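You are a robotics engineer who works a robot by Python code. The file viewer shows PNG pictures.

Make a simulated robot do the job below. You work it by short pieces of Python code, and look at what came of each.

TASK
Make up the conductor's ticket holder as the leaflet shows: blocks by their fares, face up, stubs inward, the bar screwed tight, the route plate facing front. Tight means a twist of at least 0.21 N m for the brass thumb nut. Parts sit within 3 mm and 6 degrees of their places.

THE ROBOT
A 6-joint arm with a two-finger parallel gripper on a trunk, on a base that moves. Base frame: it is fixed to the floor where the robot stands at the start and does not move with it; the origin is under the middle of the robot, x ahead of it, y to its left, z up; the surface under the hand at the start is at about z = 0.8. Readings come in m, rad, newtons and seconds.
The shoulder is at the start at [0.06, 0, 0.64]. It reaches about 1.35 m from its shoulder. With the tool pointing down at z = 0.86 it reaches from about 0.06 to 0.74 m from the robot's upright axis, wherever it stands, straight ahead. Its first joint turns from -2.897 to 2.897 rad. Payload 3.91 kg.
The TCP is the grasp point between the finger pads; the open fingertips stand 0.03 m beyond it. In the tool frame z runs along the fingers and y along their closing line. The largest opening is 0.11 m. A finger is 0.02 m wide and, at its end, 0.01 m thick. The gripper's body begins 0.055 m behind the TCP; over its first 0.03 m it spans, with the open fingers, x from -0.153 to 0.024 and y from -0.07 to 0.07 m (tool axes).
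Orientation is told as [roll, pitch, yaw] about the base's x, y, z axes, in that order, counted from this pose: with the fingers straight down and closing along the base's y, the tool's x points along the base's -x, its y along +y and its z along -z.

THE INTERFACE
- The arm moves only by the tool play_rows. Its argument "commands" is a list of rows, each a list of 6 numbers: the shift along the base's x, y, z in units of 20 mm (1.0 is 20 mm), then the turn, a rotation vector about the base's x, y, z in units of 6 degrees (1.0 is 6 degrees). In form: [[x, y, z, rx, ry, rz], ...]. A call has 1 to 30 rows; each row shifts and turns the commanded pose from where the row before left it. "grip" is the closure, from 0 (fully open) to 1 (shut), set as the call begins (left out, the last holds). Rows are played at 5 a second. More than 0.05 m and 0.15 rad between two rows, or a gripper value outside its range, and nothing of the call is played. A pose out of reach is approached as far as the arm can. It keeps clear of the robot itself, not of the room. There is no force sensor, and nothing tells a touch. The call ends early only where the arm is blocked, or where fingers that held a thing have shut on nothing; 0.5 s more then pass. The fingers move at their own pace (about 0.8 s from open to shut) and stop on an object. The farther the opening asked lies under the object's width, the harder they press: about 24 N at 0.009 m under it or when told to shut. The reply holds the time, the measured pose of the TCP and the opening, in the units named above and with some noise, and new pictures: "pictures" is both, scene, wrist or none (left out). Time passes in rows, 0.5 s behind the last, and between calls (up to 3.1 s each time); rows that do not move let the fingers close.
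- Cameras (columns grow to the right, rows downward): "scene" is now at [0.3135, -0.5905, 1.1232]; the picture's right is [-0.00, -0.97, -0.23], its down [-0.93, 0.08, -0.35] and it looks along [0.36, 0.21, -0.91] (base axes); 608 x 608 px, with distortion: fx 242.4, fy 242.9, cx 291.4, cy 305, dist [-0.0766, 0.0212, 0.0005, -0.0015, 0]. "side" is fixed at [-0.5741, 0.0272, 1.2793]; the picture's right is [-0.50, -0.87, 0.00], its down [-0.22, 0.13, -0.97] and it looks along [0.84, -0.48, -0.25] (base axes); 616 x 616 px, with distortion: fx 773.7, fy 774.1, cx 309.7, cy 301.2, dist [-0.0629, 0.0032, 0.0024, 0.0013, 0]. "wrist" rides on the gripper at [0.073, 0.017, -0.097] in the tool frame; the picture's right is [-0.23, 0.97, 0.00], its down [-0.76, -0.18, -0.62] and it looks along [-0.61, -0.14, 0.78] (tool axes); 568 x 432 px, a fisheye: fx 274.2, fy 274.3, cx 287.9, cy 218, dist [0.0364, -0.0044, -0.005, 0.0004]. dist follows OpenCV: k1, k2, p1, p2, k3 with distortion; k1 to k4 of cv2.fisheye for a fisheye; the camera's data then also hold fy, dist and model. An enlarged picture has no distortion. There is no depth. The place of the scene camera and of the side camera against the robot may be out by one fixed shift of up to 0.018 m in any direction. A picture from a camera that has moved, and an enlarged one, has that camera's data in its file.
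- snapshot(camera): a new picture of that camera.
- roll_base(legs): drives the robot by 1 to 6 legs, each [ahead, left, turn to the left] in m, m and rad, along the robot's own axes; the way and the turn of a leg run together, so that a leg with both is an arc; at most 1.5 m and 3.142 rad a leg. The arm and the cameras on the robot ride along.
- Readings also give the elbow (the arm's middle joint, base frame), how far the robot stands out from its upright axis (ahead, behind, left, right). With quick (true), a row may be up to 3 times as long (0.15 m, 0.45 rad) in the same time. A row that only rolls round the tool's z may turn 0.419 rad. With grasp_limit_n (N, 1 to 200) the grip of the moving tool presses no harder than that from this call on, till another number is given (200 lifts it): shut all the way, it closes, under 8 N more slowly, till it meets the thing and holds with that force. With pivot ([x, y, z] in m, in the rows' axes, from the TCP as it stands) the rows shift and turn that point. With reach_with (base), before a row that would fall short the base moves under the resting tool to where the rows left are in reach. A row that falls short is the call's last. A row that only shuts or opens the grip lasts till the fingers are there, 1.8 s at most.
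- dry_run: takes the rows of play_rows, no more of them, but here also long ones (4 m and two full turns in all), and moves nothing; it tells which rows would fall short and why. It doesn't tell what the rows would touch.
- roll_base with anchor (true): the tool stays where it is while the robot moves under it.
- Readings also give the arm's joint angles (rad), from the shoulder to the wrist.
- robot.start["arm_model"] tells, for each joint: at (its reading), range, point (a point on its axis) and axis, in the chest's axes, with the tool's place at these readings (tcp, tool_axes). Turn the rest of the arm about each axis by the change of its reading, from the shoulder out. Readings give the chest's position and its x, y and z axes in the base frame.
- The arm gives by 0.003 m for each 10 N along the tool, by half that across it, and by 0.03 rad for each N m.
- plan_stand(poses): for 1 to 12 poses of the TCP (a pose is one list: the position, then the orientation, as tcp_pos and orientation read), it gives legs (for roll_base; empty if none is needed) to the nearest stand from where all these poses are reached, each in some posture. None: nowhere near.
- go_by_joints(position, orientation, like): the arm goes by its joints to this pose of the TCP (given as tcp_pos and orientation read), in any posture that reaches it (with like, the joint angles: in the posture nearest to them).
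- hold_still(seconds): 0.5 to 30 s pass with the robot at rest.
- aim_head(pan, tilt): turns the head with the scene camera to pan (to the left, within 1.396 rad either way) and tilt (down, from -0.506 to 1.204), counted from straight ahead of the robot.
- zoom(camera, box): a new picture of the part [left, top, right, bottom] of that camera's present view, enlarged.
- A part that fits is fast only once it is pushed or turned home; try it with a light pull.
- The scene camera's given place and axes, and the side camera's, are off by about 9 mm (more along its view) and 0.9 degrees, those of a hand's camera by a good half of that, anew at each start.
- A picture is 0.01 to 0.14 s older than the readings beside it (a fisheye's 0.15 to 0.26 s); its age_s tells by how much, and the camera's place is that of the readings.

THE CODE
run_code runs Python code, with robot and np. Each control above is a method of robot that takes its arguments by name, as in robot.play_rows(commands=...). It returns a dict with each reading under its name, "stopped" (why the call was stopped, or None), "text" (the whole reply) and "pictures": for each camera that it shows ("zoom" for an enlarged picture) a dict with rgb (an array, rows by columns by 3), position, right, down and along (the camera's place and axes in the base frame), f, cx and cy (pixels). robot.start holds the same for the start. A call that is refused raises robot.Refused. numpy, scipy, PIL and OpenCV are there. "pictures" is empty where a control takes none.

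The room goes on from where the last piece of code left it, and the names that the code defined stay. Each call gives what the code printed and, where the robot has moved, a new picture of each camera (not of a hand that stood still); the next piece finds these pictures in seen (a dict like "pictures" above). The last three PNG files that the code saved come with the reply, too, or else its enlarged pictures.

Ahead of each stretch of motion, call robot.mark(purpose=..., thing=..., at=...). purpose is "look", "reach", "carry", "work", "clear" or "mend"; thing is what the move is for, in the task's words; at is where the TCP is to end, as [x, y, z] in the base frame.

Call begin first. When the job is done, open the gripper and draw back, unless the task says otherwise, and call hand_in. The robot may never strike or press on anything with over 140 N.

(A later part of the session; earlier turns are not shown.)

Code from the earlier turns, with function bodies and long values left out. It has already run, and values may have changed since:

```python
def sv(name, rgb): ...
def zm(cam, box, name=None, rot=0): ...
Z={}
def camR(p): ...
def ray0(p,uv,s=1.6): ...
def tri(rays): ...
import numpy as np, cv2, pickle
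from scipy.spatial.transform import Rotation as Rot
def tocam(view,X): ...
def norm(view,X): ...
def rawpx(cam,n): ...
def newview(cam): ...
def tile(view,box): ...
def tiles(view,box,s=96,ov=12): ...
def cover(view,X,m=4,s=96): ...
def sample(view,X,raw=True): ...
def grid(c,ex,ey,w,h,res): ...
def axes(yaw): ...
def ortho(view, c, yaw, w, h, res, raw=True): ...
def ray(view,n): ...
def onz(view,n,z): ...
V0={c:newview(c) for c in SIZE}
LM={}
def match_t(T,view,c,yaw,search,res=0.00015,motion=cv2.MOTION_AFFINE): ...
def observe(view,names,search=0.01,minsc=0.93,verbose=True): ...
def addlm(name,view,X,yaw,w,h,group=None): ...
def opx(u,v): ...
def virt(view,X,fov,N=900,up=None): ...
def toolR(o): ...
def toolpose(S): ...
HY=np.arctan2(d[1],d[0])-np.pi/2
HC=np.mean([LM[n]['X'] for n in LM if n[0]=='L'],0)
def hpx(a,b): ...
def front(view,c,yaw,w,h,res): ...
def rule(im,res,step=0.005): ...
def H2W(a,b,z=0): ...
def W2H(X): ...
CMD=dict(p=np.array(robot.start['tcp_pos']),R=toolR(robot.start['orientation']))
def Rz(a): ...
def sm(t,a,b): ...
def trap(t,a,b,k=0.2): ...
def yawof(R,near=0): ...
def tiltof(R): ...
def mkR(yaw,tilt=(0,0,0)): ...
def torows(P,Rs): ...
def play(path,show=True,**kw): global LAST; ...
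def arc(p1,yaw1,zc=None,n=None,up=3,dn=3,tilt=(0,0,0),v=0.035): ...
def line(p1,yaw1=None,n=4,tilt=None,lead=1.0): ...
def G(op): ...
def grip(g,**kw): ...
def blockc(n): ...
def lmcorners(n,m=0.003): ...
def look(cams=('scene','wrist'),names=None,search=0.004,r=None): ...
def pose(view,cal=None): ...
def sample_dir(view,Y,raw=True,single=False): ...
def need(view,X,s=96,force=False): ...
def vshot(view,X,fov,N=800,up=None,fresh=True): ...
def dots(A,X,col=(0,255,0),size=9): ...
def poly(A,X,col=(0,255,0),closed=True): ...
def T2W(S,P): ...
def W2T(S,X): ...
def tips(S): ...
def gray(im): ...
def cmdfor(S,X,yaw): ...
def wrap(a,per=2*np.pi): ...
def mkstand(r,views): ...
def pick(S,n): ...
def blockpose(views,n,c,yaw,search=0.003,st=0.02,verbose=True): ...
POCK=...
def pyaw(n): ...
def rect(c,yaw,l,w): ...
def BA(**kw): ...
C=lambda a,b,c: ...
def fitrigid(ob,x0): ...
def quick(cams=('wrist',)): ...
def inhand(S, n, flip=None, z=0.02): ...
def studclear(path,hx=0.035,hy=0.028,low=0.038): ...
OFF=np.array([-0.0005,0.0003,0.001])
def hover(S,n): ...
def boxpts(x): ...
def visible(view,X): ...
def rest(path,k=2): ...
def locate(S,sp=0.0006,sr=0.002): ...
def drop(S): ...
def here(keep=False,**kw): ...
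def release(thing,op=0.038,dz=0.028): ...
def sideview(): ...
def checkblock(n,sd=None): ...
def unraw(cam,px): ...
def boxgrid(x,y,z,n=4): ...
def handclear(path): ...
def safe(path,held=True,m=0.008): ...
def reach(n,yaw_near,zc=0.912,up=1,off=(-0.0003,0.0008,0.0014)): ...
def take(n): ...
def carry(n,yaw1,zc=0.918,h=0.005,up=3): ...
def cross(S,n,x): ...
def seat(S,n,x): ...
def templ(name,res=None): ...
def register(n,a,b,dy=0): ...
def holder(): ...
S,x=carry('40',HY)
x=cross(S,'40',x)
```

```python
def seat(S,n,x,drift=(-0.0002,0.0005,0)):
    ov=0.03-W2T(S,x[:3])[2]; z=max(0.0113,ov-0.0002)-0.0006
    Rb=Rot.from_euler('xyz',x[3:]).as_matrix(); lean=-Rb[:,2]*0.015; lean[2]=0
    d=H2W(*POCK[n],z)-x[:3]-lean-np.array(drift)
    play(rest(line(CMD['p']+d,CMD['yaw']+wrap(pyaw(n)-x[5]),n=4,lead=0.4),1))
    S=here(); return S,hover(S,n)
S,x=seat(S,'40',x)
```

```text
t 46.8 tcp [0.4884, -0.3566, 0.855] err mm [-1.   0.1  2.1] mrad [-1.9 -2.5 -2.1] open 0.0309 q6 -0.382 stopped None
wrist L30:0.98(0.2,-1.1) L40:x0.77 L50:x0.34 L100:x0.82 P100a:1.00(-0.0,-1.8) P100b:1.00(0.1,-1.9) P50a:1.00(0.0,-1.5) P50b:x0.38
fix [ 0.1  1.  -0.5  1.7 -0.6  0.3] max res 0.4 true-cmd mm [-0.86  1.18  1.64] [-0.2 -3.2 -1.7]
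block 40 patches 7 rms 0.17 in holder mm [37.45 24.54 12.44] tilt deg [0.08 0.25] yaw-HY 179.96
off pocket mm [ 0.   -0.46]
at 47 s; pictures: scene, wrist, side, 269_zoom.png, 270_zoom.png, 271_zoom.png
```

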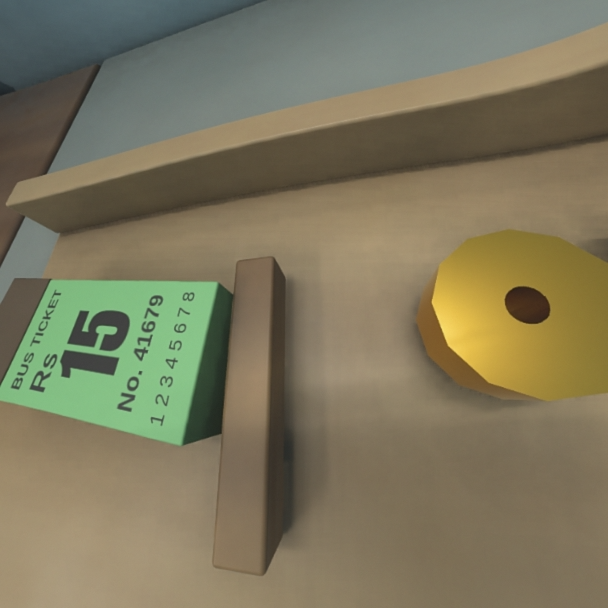

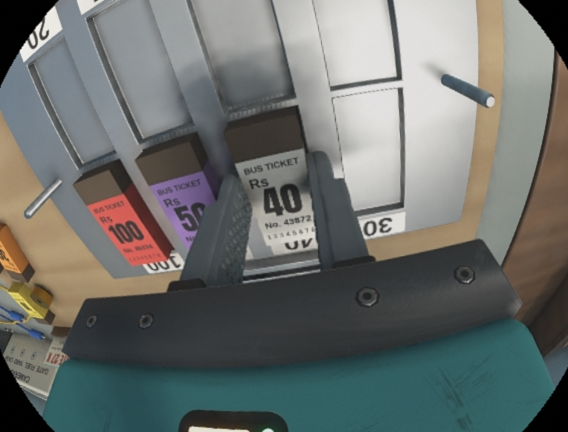

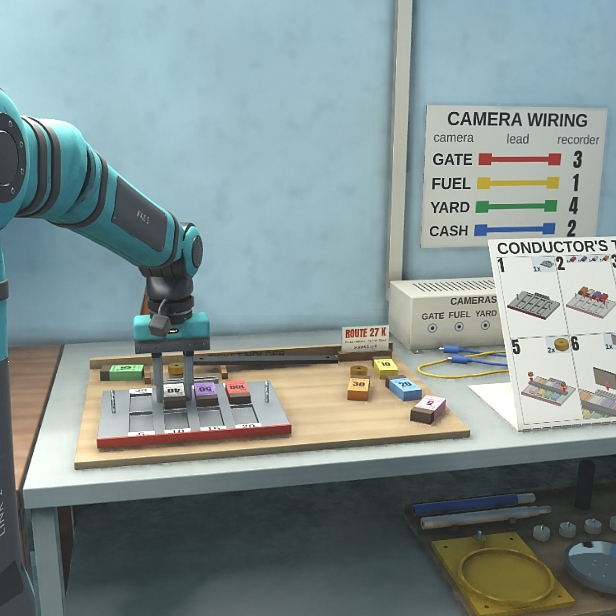

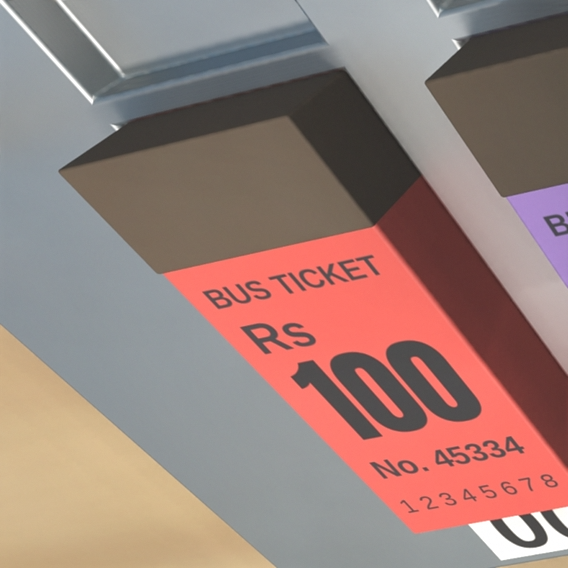

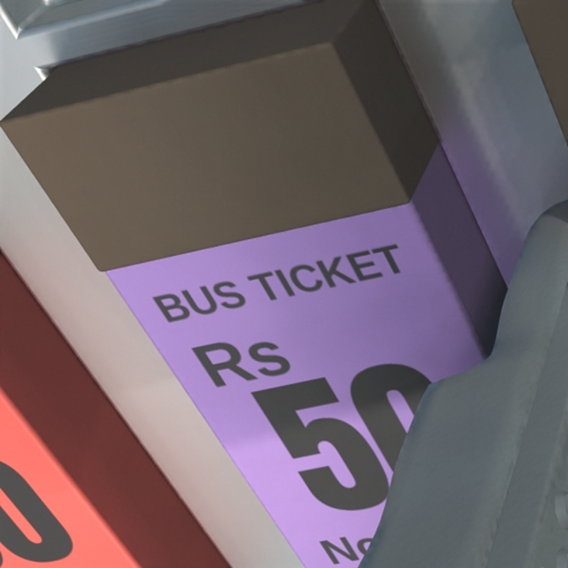

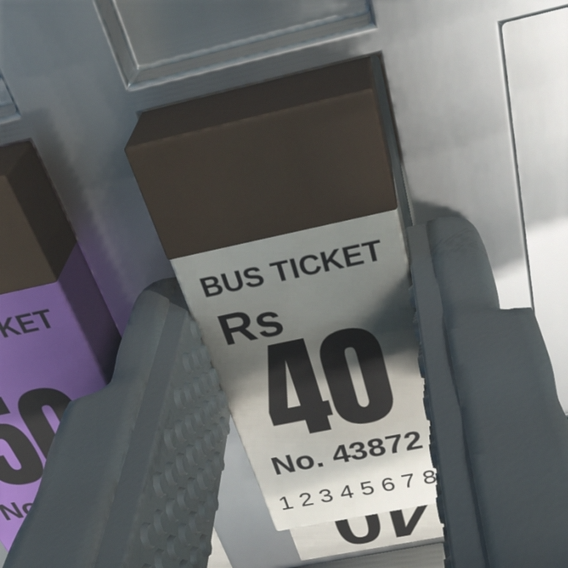

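```python
def zray(cam,p,uv,s=1.6):
    u=(uv[0]+.5)/s-.5; v=(uv[1]+.5)/s-.5; return ray(V0[cam],[(u-p['cx'])/p['f'],(v-p['cy'])/p['f']])
for n,a,b in [('plateTL',(566,75),(339,150)),('plateTR',(924,86),(596,138)),('nutR',(508,414),(431,372)),('barholeR',(441,209),(259,313))]:
    X,e=tri([zray('scene',Z['s_blocks'],a),zray('side',Z['d_blocks'],b)]); print(n,X,W2H(X),round(e[0],5))
    if n=='plateTL': assert W2H(X)[2]<0.052
for n,a,b in [('nutL',(502,386),(711,329)),('barholeL',(644,352),(914,276))]:
    X,e=tri([zray('scene',Z['s_back'],a),zray('side',Z['d_back'],b)]); print(n,X,W2H(X),round(e[0],5))
def finish(n):
    release(f'the {n} fare block'); x=checkblock(n); h=W2H(x[:3]); assert abs(h[2]-0.0113)<0.0006
    register(n,h[0]-POCK[n][0],h[1]-POCK[n][1],wrap(x[5]-pyaw(n)))
finish('40')
S=reach('30',CMD['yaw'],off=(-0.0006,0.001,0.002))
```

```text
plateTL [ 0.5536 -0.7029  0.8747] [ 0.2054 -0.2859  0.0505] 6e-05
plateTR [ 0.5273 -0.789   0.8737] [ 0.2069 -0.3758  0.0495] 4e-05
nutR [ 0.4667 -0.6836  0.827 ] [ 0.1168 -0.2943  0.0028] 5e-05
barholeR [ 0.5603 -0.6772  0.8195] [ 0.2038 -0.2593 -0.0047] 0.00019
nutL [ 0.6301 -0.4126  0.8271] [0.1887 0.0139 0.0029] 0.0
barholeL [ 0.6253 -0.4572  0.8332] [ 0.1979 -0.03    0.009 ] 2e-05
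t 48.7 tcp [0.4896, -0.3561, 0.881] err mm [0.2 0.6 0.1] mrad [-1.3 -0.6 -2.1] open 0.038 q6 -0.38 stopped None
wrist L30:x0.78 L40:x0.92 L50:x0.35 L100:x0.87 L20:1.00(-0.4,-1.8) B30:0.99(0.1,-5.2) B10:0.96(0.8,-6.6) P100a:1.00(1.0,-2.5) P100b:1.00(1.5,-2.6) P50a:1.00(0.9,-2.7) P50b:x
fix [-0.8  0.7 -1.9  0.2 -0.4  1. ] max res 16.2 true-cmd mm [-0.63  1.36 -1.82] [-1.1 -1.1 -1.1]
block 40 patches 16 rms 0.49 in holder mm [37.28 24.49 11.39] tilt deg [ 0.01 -0.03] yaw-HY -179.91
off pocket mm [-0.17 -0.51]
rows 19 stud 0.0331 {'leaflet': 0.121, 'box': 0.1, 'wall': 0.165, 'plate': 0.02}
t 52.7 tcp [0.4043, -0.6421, 0.8494] err mm [-0.2  1.1  3.1] mrad [ 0.8 -0.6 -0.4] open 0.0479 q6 -0.433 stopped None
wrist B30:1.00(0.8,-0.4) B20:0.95(0.5,-0.6) B5:0.99(0.1,-0.3)
fix [-0.6  0.1 -0.7 -0.2  0.6  2.1] max res 0.3 true-cmd mm [-0.81  1.17  2.43] [0.6 0.  1.8]
block in tool [-0.28 -0.01 20.23]
at 53 s; pictures: scene, wrist, side, b.png
```

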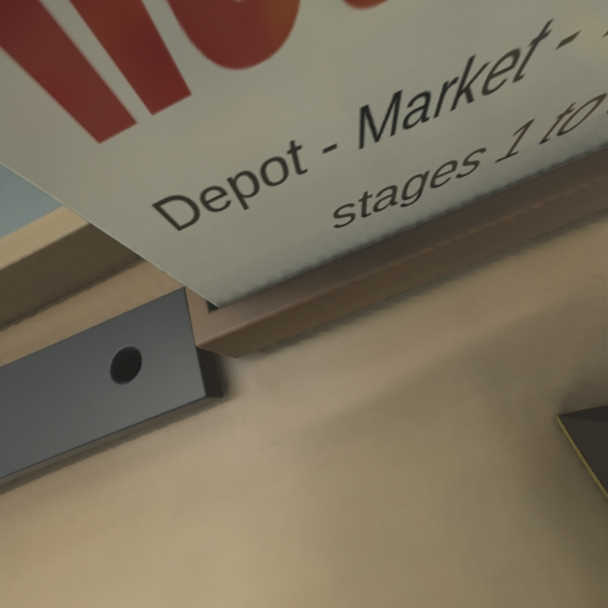

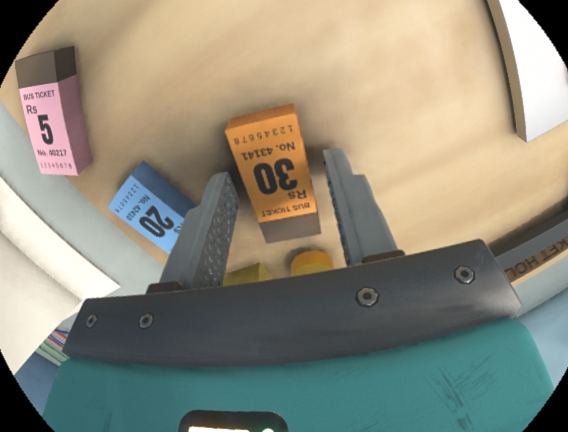

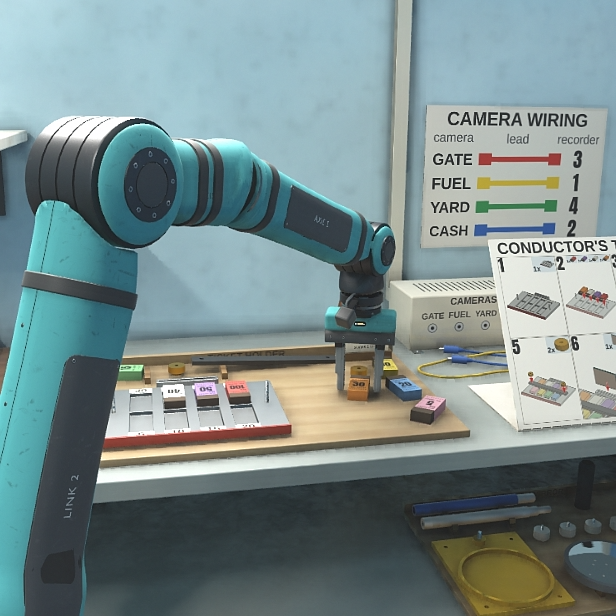

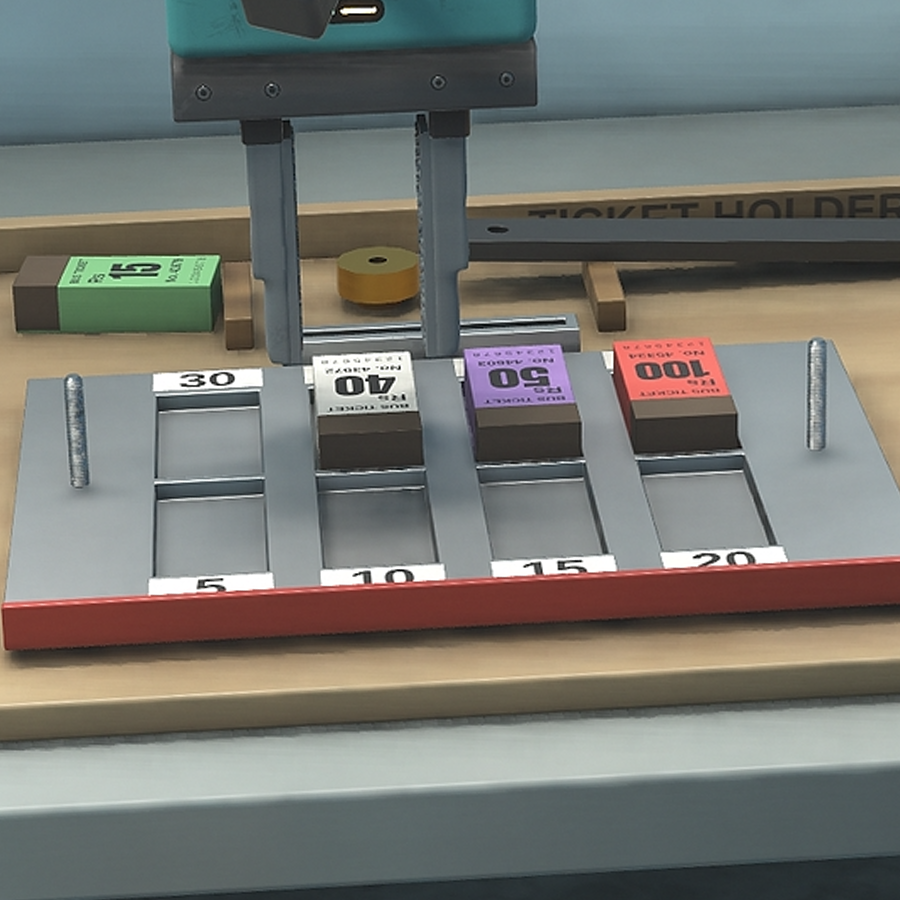

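```python
def refresh(names=None):
    sd=sideview()
    for n in names or [k for k in LM if k[0]=='P']:
        need(sd,lmcorners(n)); m=match_t(LM[n]['T'],sd,LM[n]['X'],LM[n]['yaw'],0.002)
        if m and m[1]>0.93:
            d=m[0]-LM[n]['X']
            if np.linalg.norm(d)>0.0003: print('moved',n,np.round(d*1000,2)); LM[n]['X']=m[0]
refresh()
_rel=release
def release(thing,op=0.036,dz=0.028): return _rel(thing,op,dz)
take('30')
S,x=carry('30',HY-np.pi); x=cross(S,'30',x)
```

```text
moved P50a [-0.28 -0.95  0.  ]
moved P50b [-0.28 -0.89  0.  ]
moved P40a [ 0.35 -0.12  0.  ]
moved P40b [ 0.31 -0.11  0.  ]
t 53.7 tcp [0.4046, -0.6416, 0.8492] err mm [0.1 1.6 2.9] mrad [1.8 2.4 1.6] open 0.0309 q6 -0.431 stopped None
in hand mm [  0.65  -0.06 -18.32] deg [-0.07 -0.04 -0.14]
rows 30 stud 0.0125 {'leaflet': 0.104, 'box': 0.1, 'wall': 0.165, 'plate': 0.025}
t 59.9 tcp [0.5054, -0.3076, 0.8658] err mm [-0.1  0.6  0.8] mrad [-2.9  4.1 -2.3] open 0.0309 q6 2.854 stopped None
wrist L30:1.00(0.4,-0.2) L40:1.00(0.5,0.2) L50:1.00(0.5,0.5) L100:1.00(0.7,0.9) P100a:1.00(1.1,0.7) P100b:1.00(0.9,0.7) P50a:1.00(0.9,0.5) P50b:1.00(0.7,0.5) P40a:1.00(0.8,0.1) P40b:1.00(0.6,0.2)
fix [-0.3 -0.   0.8 -0.7 -0.6  0.1] max res 1.2 true-cmd mm [-0.45  0.51  1.55] [-3.6  3.5 -2.2]
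block 30 patches 8 rms 0.05 in holder mm [36.75 75.19 24.03] tilt deg [ 0.16 -0.14] yaw-HY 179.75
off pocket mm [-0.7   0.19]
block 30 patches 18 rms 2.71 in holder mm [36.37 75.2  23.26] tilt deg [ 0.04 -0.25] yaw-HY 179.74
at 60 s; pictures: scene, wrist, side, 311_zoom.png, 312_zoom.png, 314_zoom.png
```

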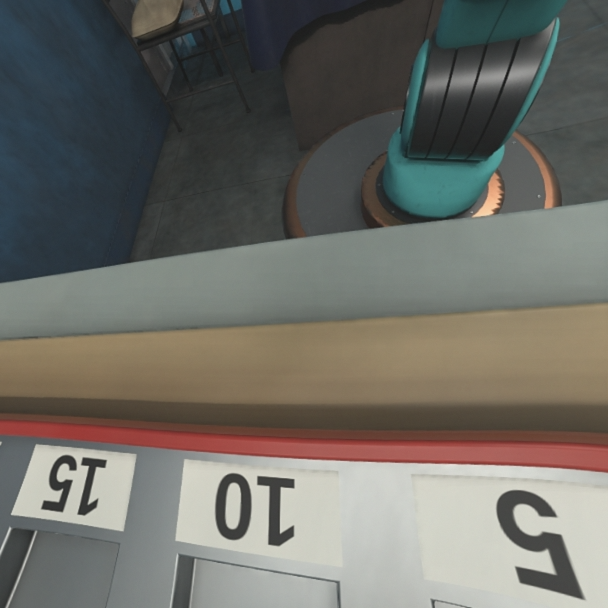

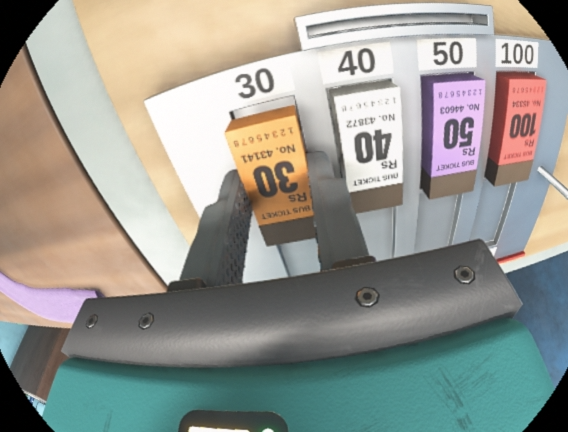

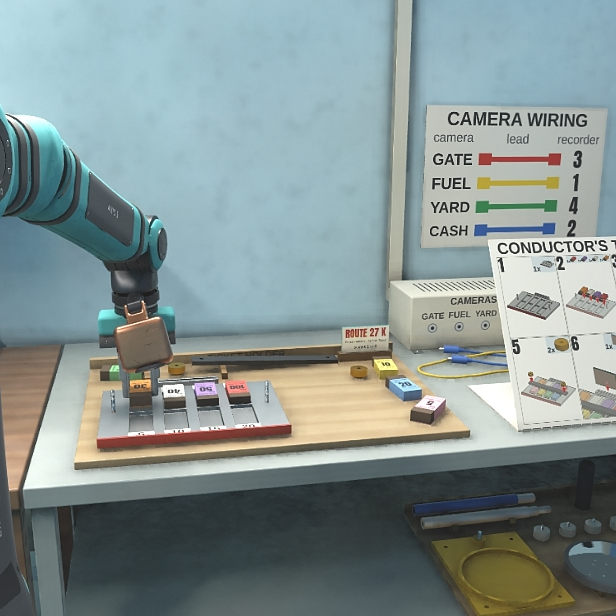

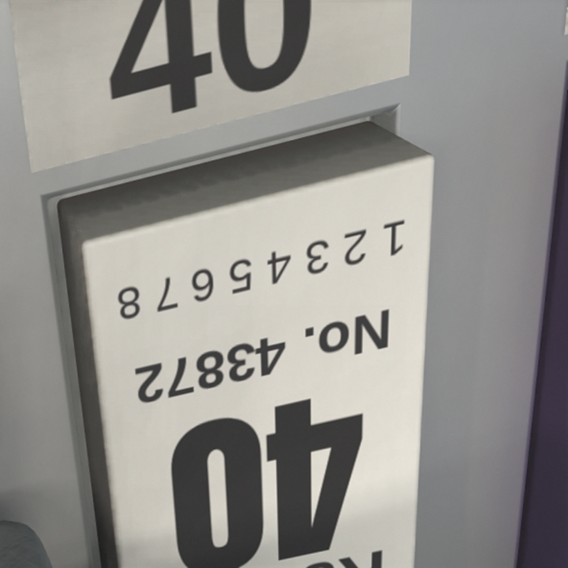

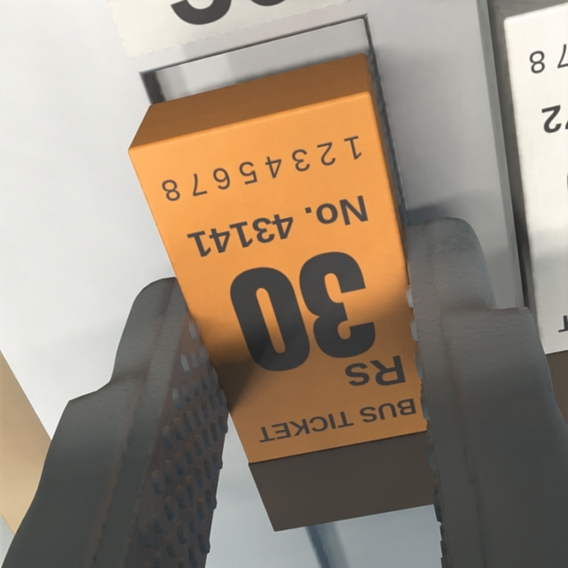

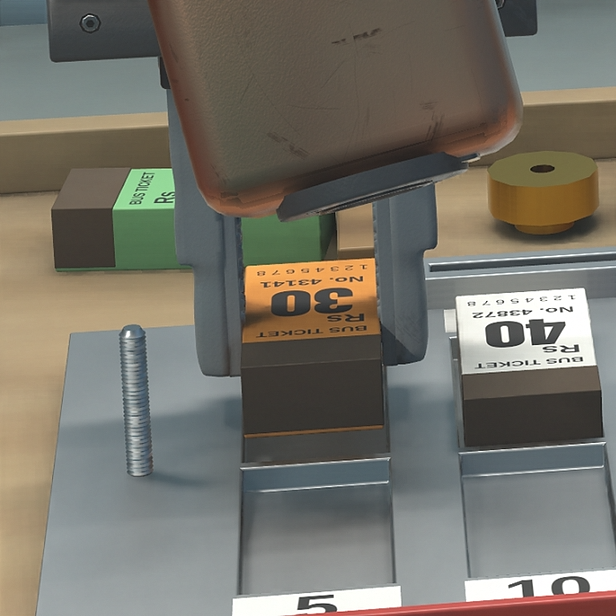

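```python
def cross(S,n,x):
    sd=sideview(); need(sd,rect(x[:3],HY,0.08,0.04)); x2=blockpose([S['views']['wrist'],sd],n,x[:3],x[5])
    a,b=W2H(x[:3]),W2H(x2[:3]); return np.r_[H2W(a[0],b[1],b[2]),x[3:]]
x[:3]=H2W(0.03675,0.0752,0.0234)
S,x=seat(S,'30',x,drift=(-0.0002,0.0003,0))
```

```text
t 61.0 tcp [0.5067, -0.3102, 0.8562] err mm [ 0.3 -1.3  3.9] mrad [0.6 1.9 1.2] open 0.0309 q6 2.845 stopped None
wrist L30:1.00(1.0,-1.5) L40:1.00(1.0,-1.7) L50:1.00(0.9,-2.0) L100:1.00(1.0,-2.1) P100a:1.00(0.7,-2.1) P100b:1.00(0.8,-2.3) P50a:1.00(0.6,-1.9) P50b:0.99(0.8,-2.0) P40a:1.00(0.5,-1.6) P40b:1.00(0.7,-1.8)
fix [-1.   1.7 -0.8 -1.7  1.3 -1. ] max res 1.3 true-cmd mm [-0.69  0.35  3.09] [-1.1  3.2  0.2]
block 30 patches 8 rms 0.04 in holder mm [37.62 74.59 12.86] tilt deg [ 0.03 -0.17] yaw-HY -179.85
off pocket mm [ 0.17 -0.41]
at 61 s; pictures: scene, wrist, side, 325_zoom.png, 326_zoom.png, 327_zoom.png
```

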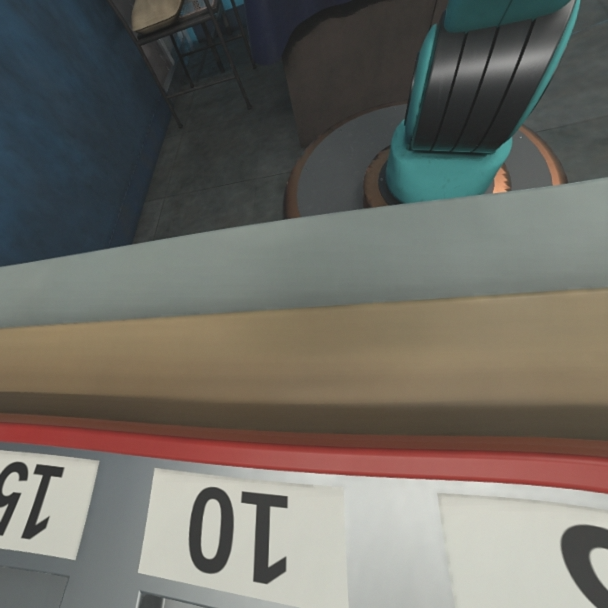

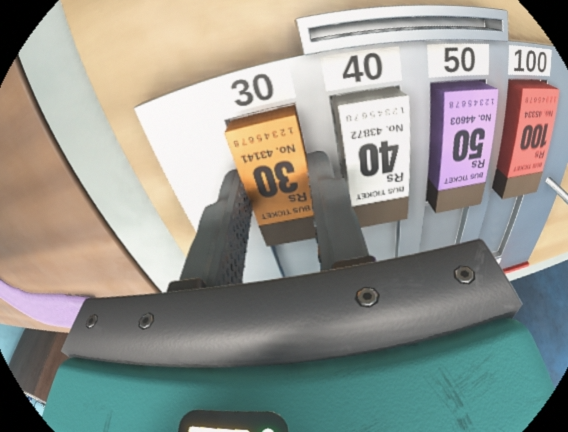

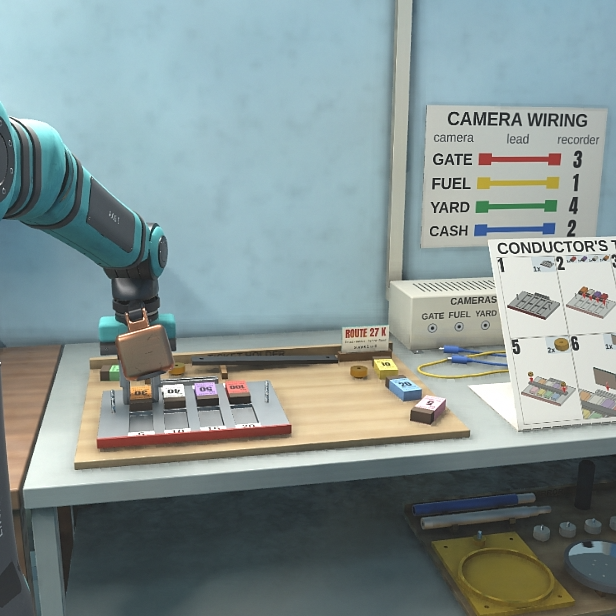

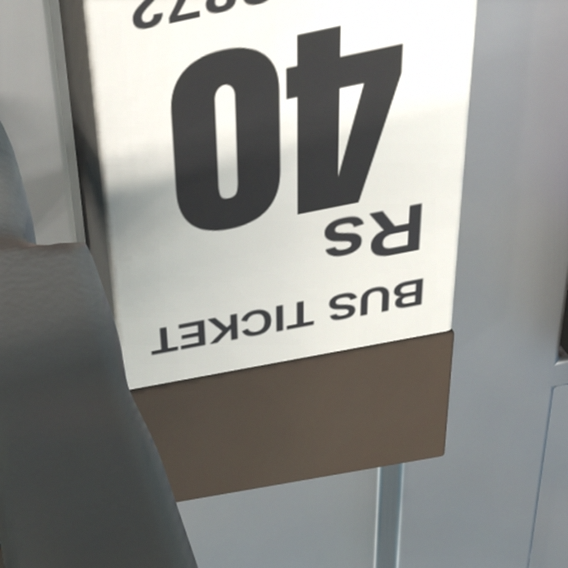

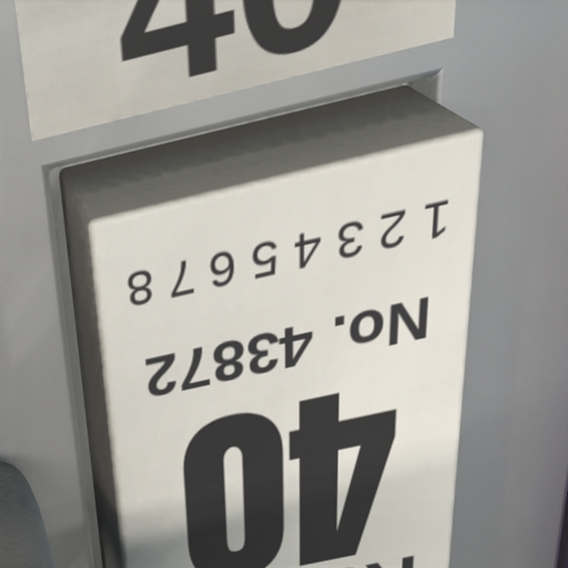

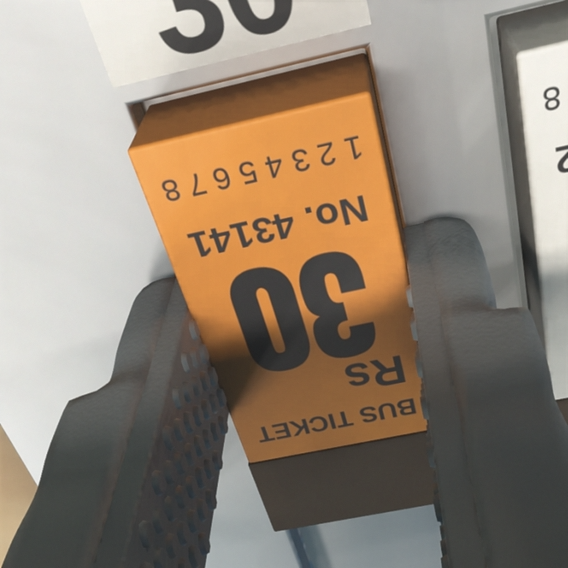

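```python
def checkblock(n):
    sd=sideview(); c=H2W(*POCK[n],0.0113); need(sd,rect(c,HY,0.08,0.04))
    S=here(); w=S['views']['wrist']; need(w,rect(c,HY,0.076,0.038))
    x=blockpose([w,sd],n,c,pyaw(n)); print('off pocket mm',np.round((W2H(x[:3])[:2]-POCK[n])*1000,2))
    sv('b.png',vshot(sd,H2W(0,0,0.005),0.28,900)[0][200:700]); return x
_obs=observe
def observe(view,names,search=0.01,minsc=0.93,verbose=False): return _obs(view,names,search,minsc,verbose)
finish('30'); refresh()
S=reach('20',CMD['yaw'],off=(-0.0006,0.001,0.002))
```

```text
t 63.1 tcp [0.5064, -0.3086, 0.882] err mm [0.  0.3 1.7] mrad [1.6 1.6 1.2] open 0.0361 q6 2.841 stopped None
fix [-0.8  0.2 -3.5 -1.7  0.1 -0.7] max res 1.5 true-cmd mm [-0.83  0.43 -1.77] [-0.2  1.7  0.5]
block 30 patches 16 rms 0.23 in holder mm [37.63 74.56 11.25] tilt deg [0.01 0.  ] yaw-HY -179.75
off pocket mm [ 0.18 -0.44]
rows 25 stud 0.028 {'leaflet': 0.034, 'box': 0.148, 'wall': 0.261, 'plate': 0.086}
t 68.3 tcp [0.3684, -0.706, 0.8474] err mm [-1.3  1.1  1.1] mrad [ 1.6  2.8 -3.6] open 0.0478 q6 2.178 stopped None
fix [ 0.9  0.7 -0.3  0.1 -0.2 -0.1] max res 0.1 true-cmd mm [-0.38  1.79  0.83] [ 1.7  2.6 -3.7]
block in tool [-0.01  0.83 18.63]
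at 68 s; pictures: scene, wrist, side, b.png
```

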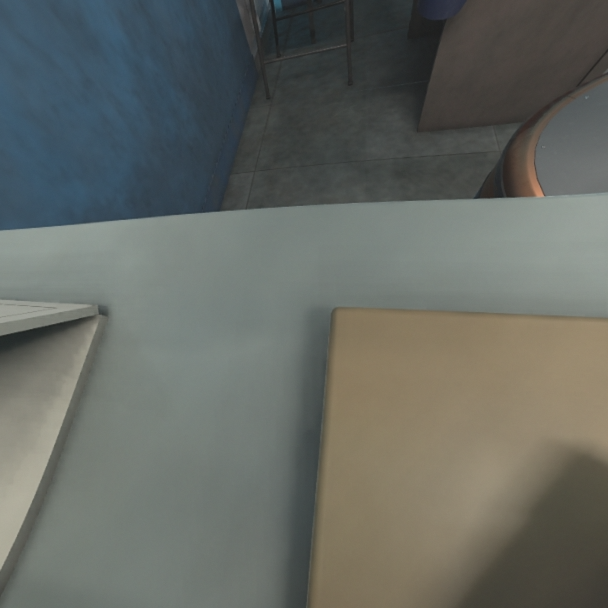

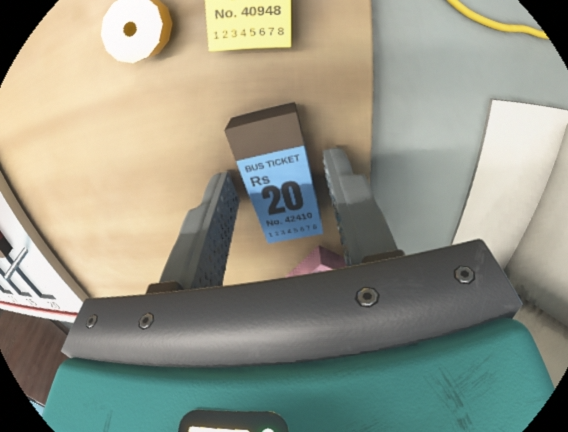

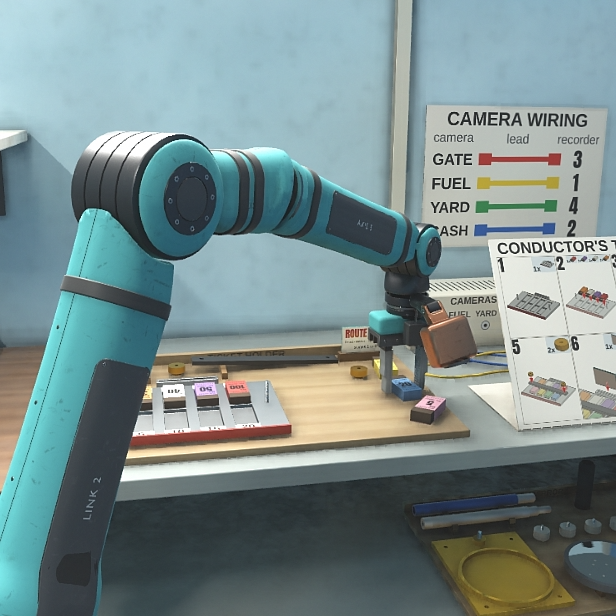

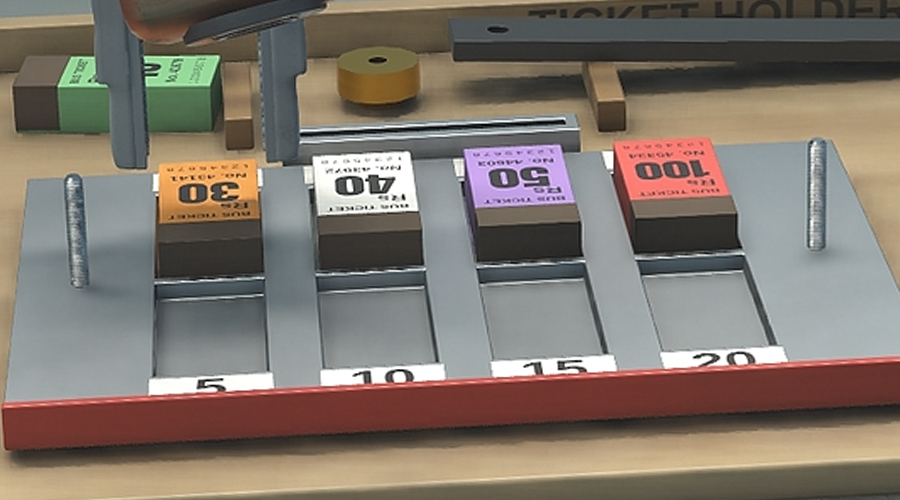

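```python
take('20')
S,x=carry('20',HY-np.pi); x=cross(S,'20',x)
assert np.abs(W2H(x[:3])[:2]-POCK['20']).max()<0.0015
S,x=seat(S,'20',x,drift=(-0.0002,0.0003,0))
sv('a.png',virt(S['views']['wrist'],x[:3],0.1,600)[0])
```

```text
t 69.2 tcp [0.3684, -0.7063, 0.8469] err mm [-1.3  0.8  0.6] mrad [5.1 5.1 0.4] open 0.0311 q6 2.173 stopped None
in hand mm [  0.61  -0.04 -17.71] deg [ -0.07  -0.22 179.94]
rows 20 stud 0.0067 {'leaflet': 0.034, 'box': 0.148, 'wall': 0.264, 'plate': 0.09}
Traceback (most recent call last):
  File "code36", line 3, in <module>
    S,x=carry('20',HY-np.pi); x=cross(S,'20',x)
        ~~~~~^^^^^^^^^^^^^^^
  File "code27", line 12, in carry
    path=rest(path,2); safe(path)
                       ~~~~^^^^^^
  File "code26", line 14, in safe
    assert cl>m and min(hc.values())>0.015
           ^^^^^^^^^^^^^^^^^^^^^^^^^^^^^^^
AssertionError
at 69 s; pictures: scene, wrist, side, 354_zoom.png
```

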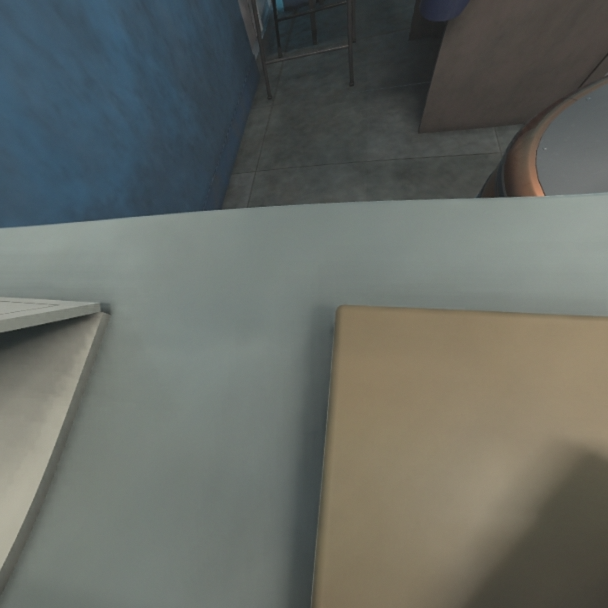

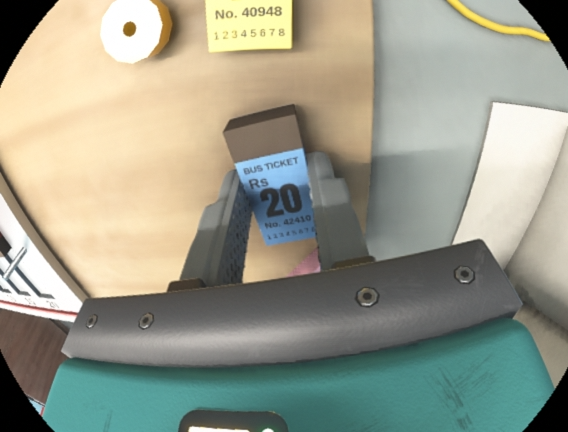

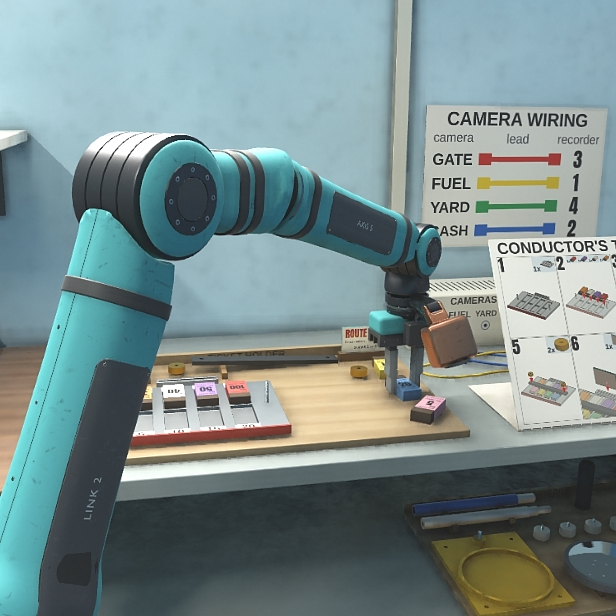

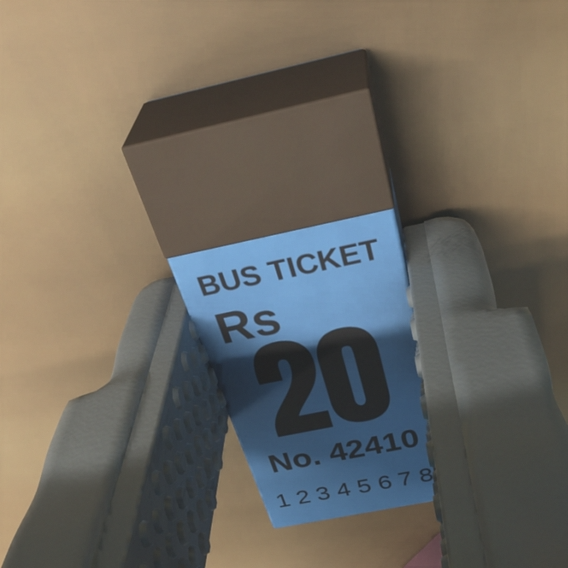

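```python
S,x=carry('20',HY-np.pi,zc=0.93); x=cross(S,'20',x)
assert np.abs(W2H(x[:3])[:2]-POCK['20']).max()<0.0018
S,x=seat(S,'20',x,drift=(-0.0002,0.0003,0))
sv('a.png',virt(S['views']['wrist'],x[:3],0.1,600)[0])
```

```text
rows 20 stud 0.0091 {'leaflet': 0.034, 'box': 0.148, 'wall': 0.264, 'plate': 0.09}
t 73.3 tcp [0.3869, -0.4262, 0.8655] err mm [-1.1  1.6  0.5] mrad [5.  2.6 1.7] open 0.0311 q6 2.532 stopped None
fix [ 0.3 -0.7 -0.3 -1.7  1.1  2. ] max res 2.5 true-cmd mm [-0.8   0.86  0.15] [3.4 3.7 3.7]
block 20 patches 7 rms 0.16 in holder mm [-38.58 -74.51  23.29] tilt deg [-0.    0.11] yaw-HY 0.19
off pocket mm [-1.13  0.49]
block 20 patches 15 rms 0.74 in holder mm [-38.75 -74.41  23.05] tilt deg [0.15 0.09] yaw-HY 0.17
t 74.4 tcp [0.3892, -0.4273, 0.8545] err mm [0.  1.7 1.2] mrad [4.1 6.  4. ] open 0.0311 q6 2.536 stopped None
fix [-0.8 -0.5  1.9 -0.7 -2.7  2.5] max res 2.7 true-cmd mm [-0.81  1.2   3.19] [3.4 3.3 6.5]
block 20 patches 7 rms 0.17 in holder mm [-37.27 -74.97  14.54] tilt deg [0.02 0.11] yaw-HY 0.16
off pocket mm [0.18 0.03]
at 74 s; pictures: scene, wrist, side, a.png
```

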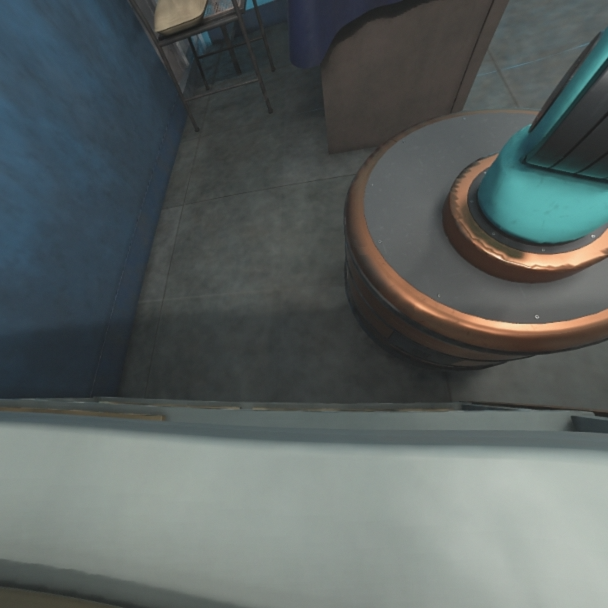

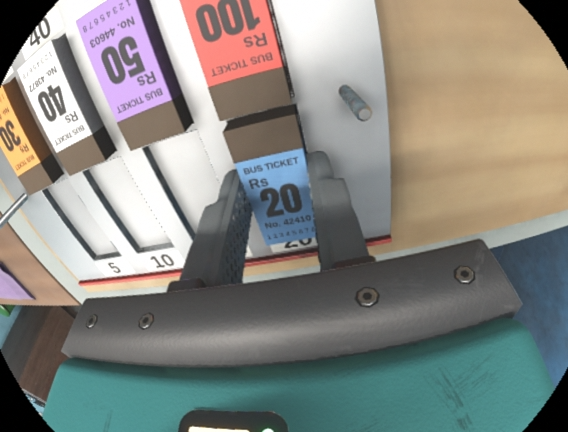

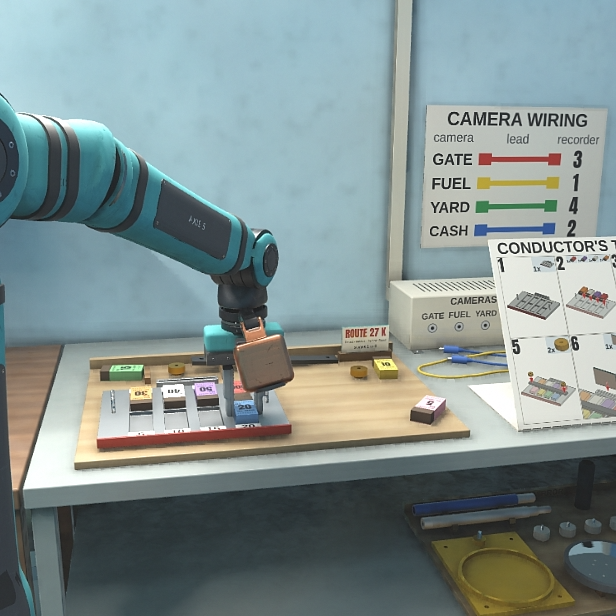

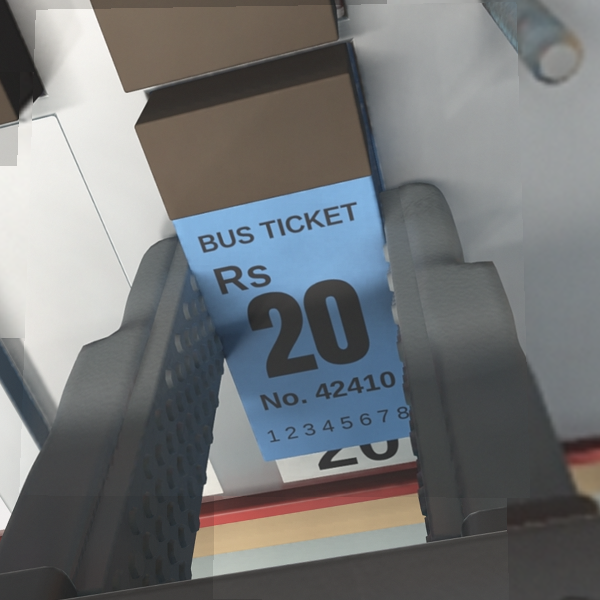

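```python
finish('20'); refresh()
print(W2H(blockc('15')))
S=reach('15',np.radians(-115),off=(-0.0008,0.0008,0.0012))
```

```text
t 76.3 tcp [0.3882, -0.4271, 0.8828] err mm [-1.   1.9  1.5] mrad [ 1.9  2.5 -4. ] open 0.0357 q6 2.543 stopped None
fix [ 0.3 -0.8 -1.7 -0.6  0.   2.2] max res 2.3 true-cmd mm [-0.64  1.12 -0.18] [ 1.3  2.6 -1.8]
block 20 patches 16 rms 0.4 in holder mm [-37.35 -74.88  11.37] tilt deg [-0.01  0.04] yaw-HY 0.08
off pocket mm [0.1  0.12]
[0.1861 0.1061 0.0043]
rows 19 stud 0.0211 {'leaflet': 0.299, 'box': 0.347, 'wall': 0.148, 'plate': 0.192}
t 80.2 tcp [0.6557, -0.3243, 0.8472] err mm [-1.1  0.6  0.1] mrad [-0.5  3.6 -0.5] open 0.0481 q6 1.508 stopped None
fix [-1.  -0.2  0.5 -0.1  0.2 -0.1] max res 0.1 true-cmd mm [-2.12  0.37  0.59] [-0.6  3.7 -0.6]
block in tool [ 0.99  1.08 19.18]
at 80 s; pictures: scene, wrist, side, b.png
```

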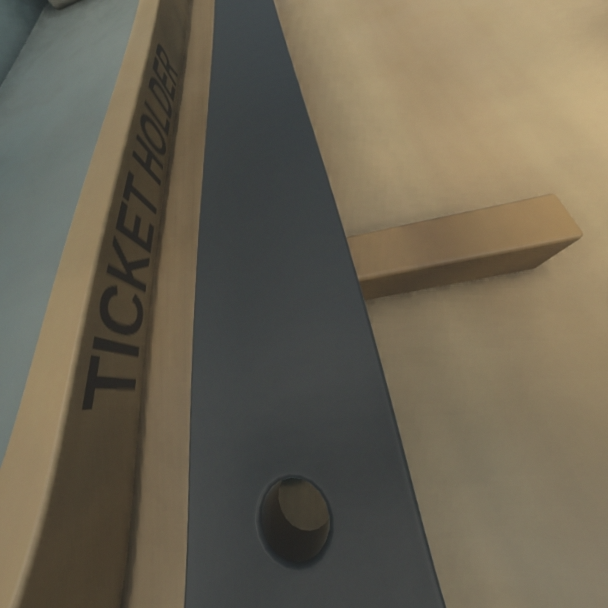

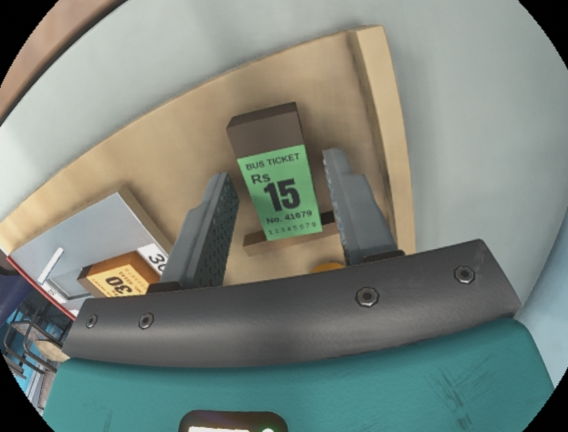

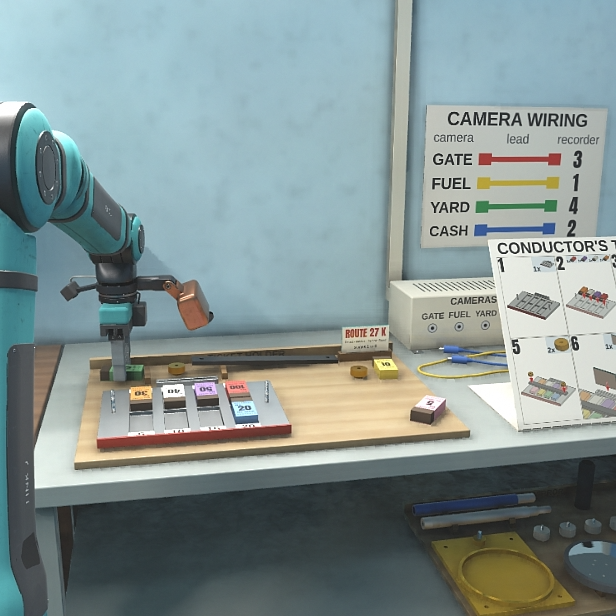

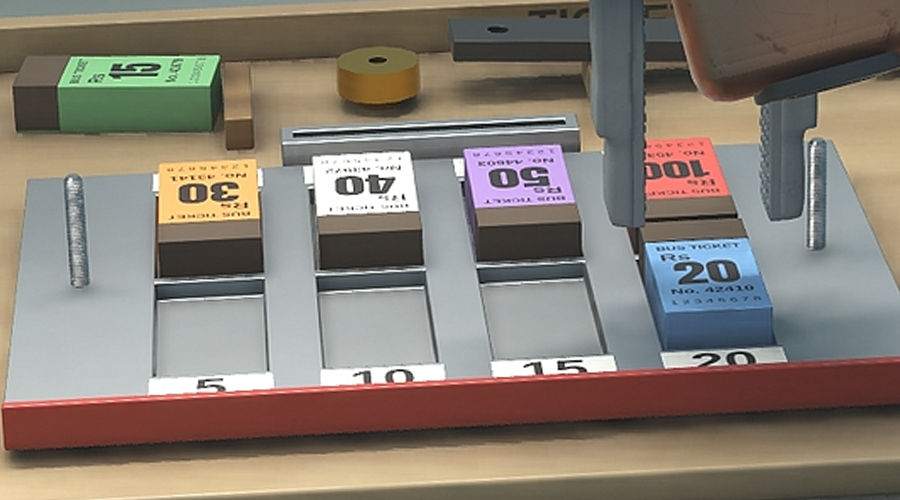

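```python
def carry(n,yaw1,ih,zc=0.918,h=0.005,up=3):
    tgt=H2W(*POCK[n],-0.0004+h+0.0175)-Rz(yaw1)@ih[:3]; yaw1-=wrap(ih[5],np.pi)
    path=arc(tgt-OFF,yaw1,zc=zc,up=up,dn=3)
    if len(path[0])>29: path=arc(tgt-OFF,yaw1,zc=zc,up=2,dn=1.5,n=29)
    path=rest(path,2); safe(path)
    robot.mark(purpose='carry',thing=f'the {n} fare block',at=[float(x) for x in tgt-[0,0,h+0.006]])
    play(path); S=here(keep=True); return S,hover(S,n)
OFF=np.array([-0.0006,0.0008,0.0005])
def place(n,yaw1,**kw):
    ih=take(n); S,x=carry(n,yaw1,ih,**kw); x=cross(S,n,x)
    assert np.abs(W2H(x[:3])[:2]-POCK[n]).max()<0.0018
    S,x=seat(S,n,x,drift=(-0.0002,0.0003,0))
    sv('a.png',virt(S['views']['wrist'],x[:3],0.1,600)[0]); return S,x
S,x=place('15',HY-np.pi)
```

```text
t 81.2 tcp [0.656, -0.3243, 0.8475] err mm [-0.8  0.6  0.4] mrad [-0.1  4.5 -0.5] open 0.0308 q6 1.508 stopped None
in hand mm [  0.63  -0.04 -19.16] deg [ -0.13  -0.22 179.95]
rows 20 stud 0.0614 {'leaflet': 0.333, 'box': 0.352, 'wall': 0.148, 'plate': 0.2}
t 85.3 tcp [0.403, -0.3801, 0.8651] err mm [-1.1  0.8  0.1] mrad [ 4.1  2.9 -0.2] open 0.0308 q6 2.613 stopped None
fix [-0.6  0.5  0.6 -1.3  0.7  2.9] max res 2.7 true-cmd mm [-1.77  1.33  0.7 ] [2.8 3.6 2.7]
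block 15 patches 8 rms 0.17 in holder mm [-38.81 -24.84  22.34] tilt deg [-0.11  0.07] yaw-HY 0.18
off pocket mm [-1.36  0.16]
block 15 patches 17 rms 1.31 in holder mm [-39.07 -24.88  21.98] tilt deg [0.05 0.08] yaw-HY 0.21
t 86.4 tcp [0.4035, -0.381, 0.8554] err mm [-2.1  0.7  1.7] mrad [4.4 3.8 2.9] open 0.0308 q6 2.615 stopped None
fix [ 0.4  0.5  0.5 -0.5  1.6  2.1] max res 2.7 true-cmd mm [-1.76  1.27  2.26] [3.9 5.4 5. ]
block 15 patches 8 rms 0.14 in holder mm [-37.14 -25.22  12.68] tilt deg [-0.1   0.21] yaw-HY 0.16
off pocket mm [ 0.31 -0.22]
at 86 s; pictures: scene, wrist, side, a.png
```

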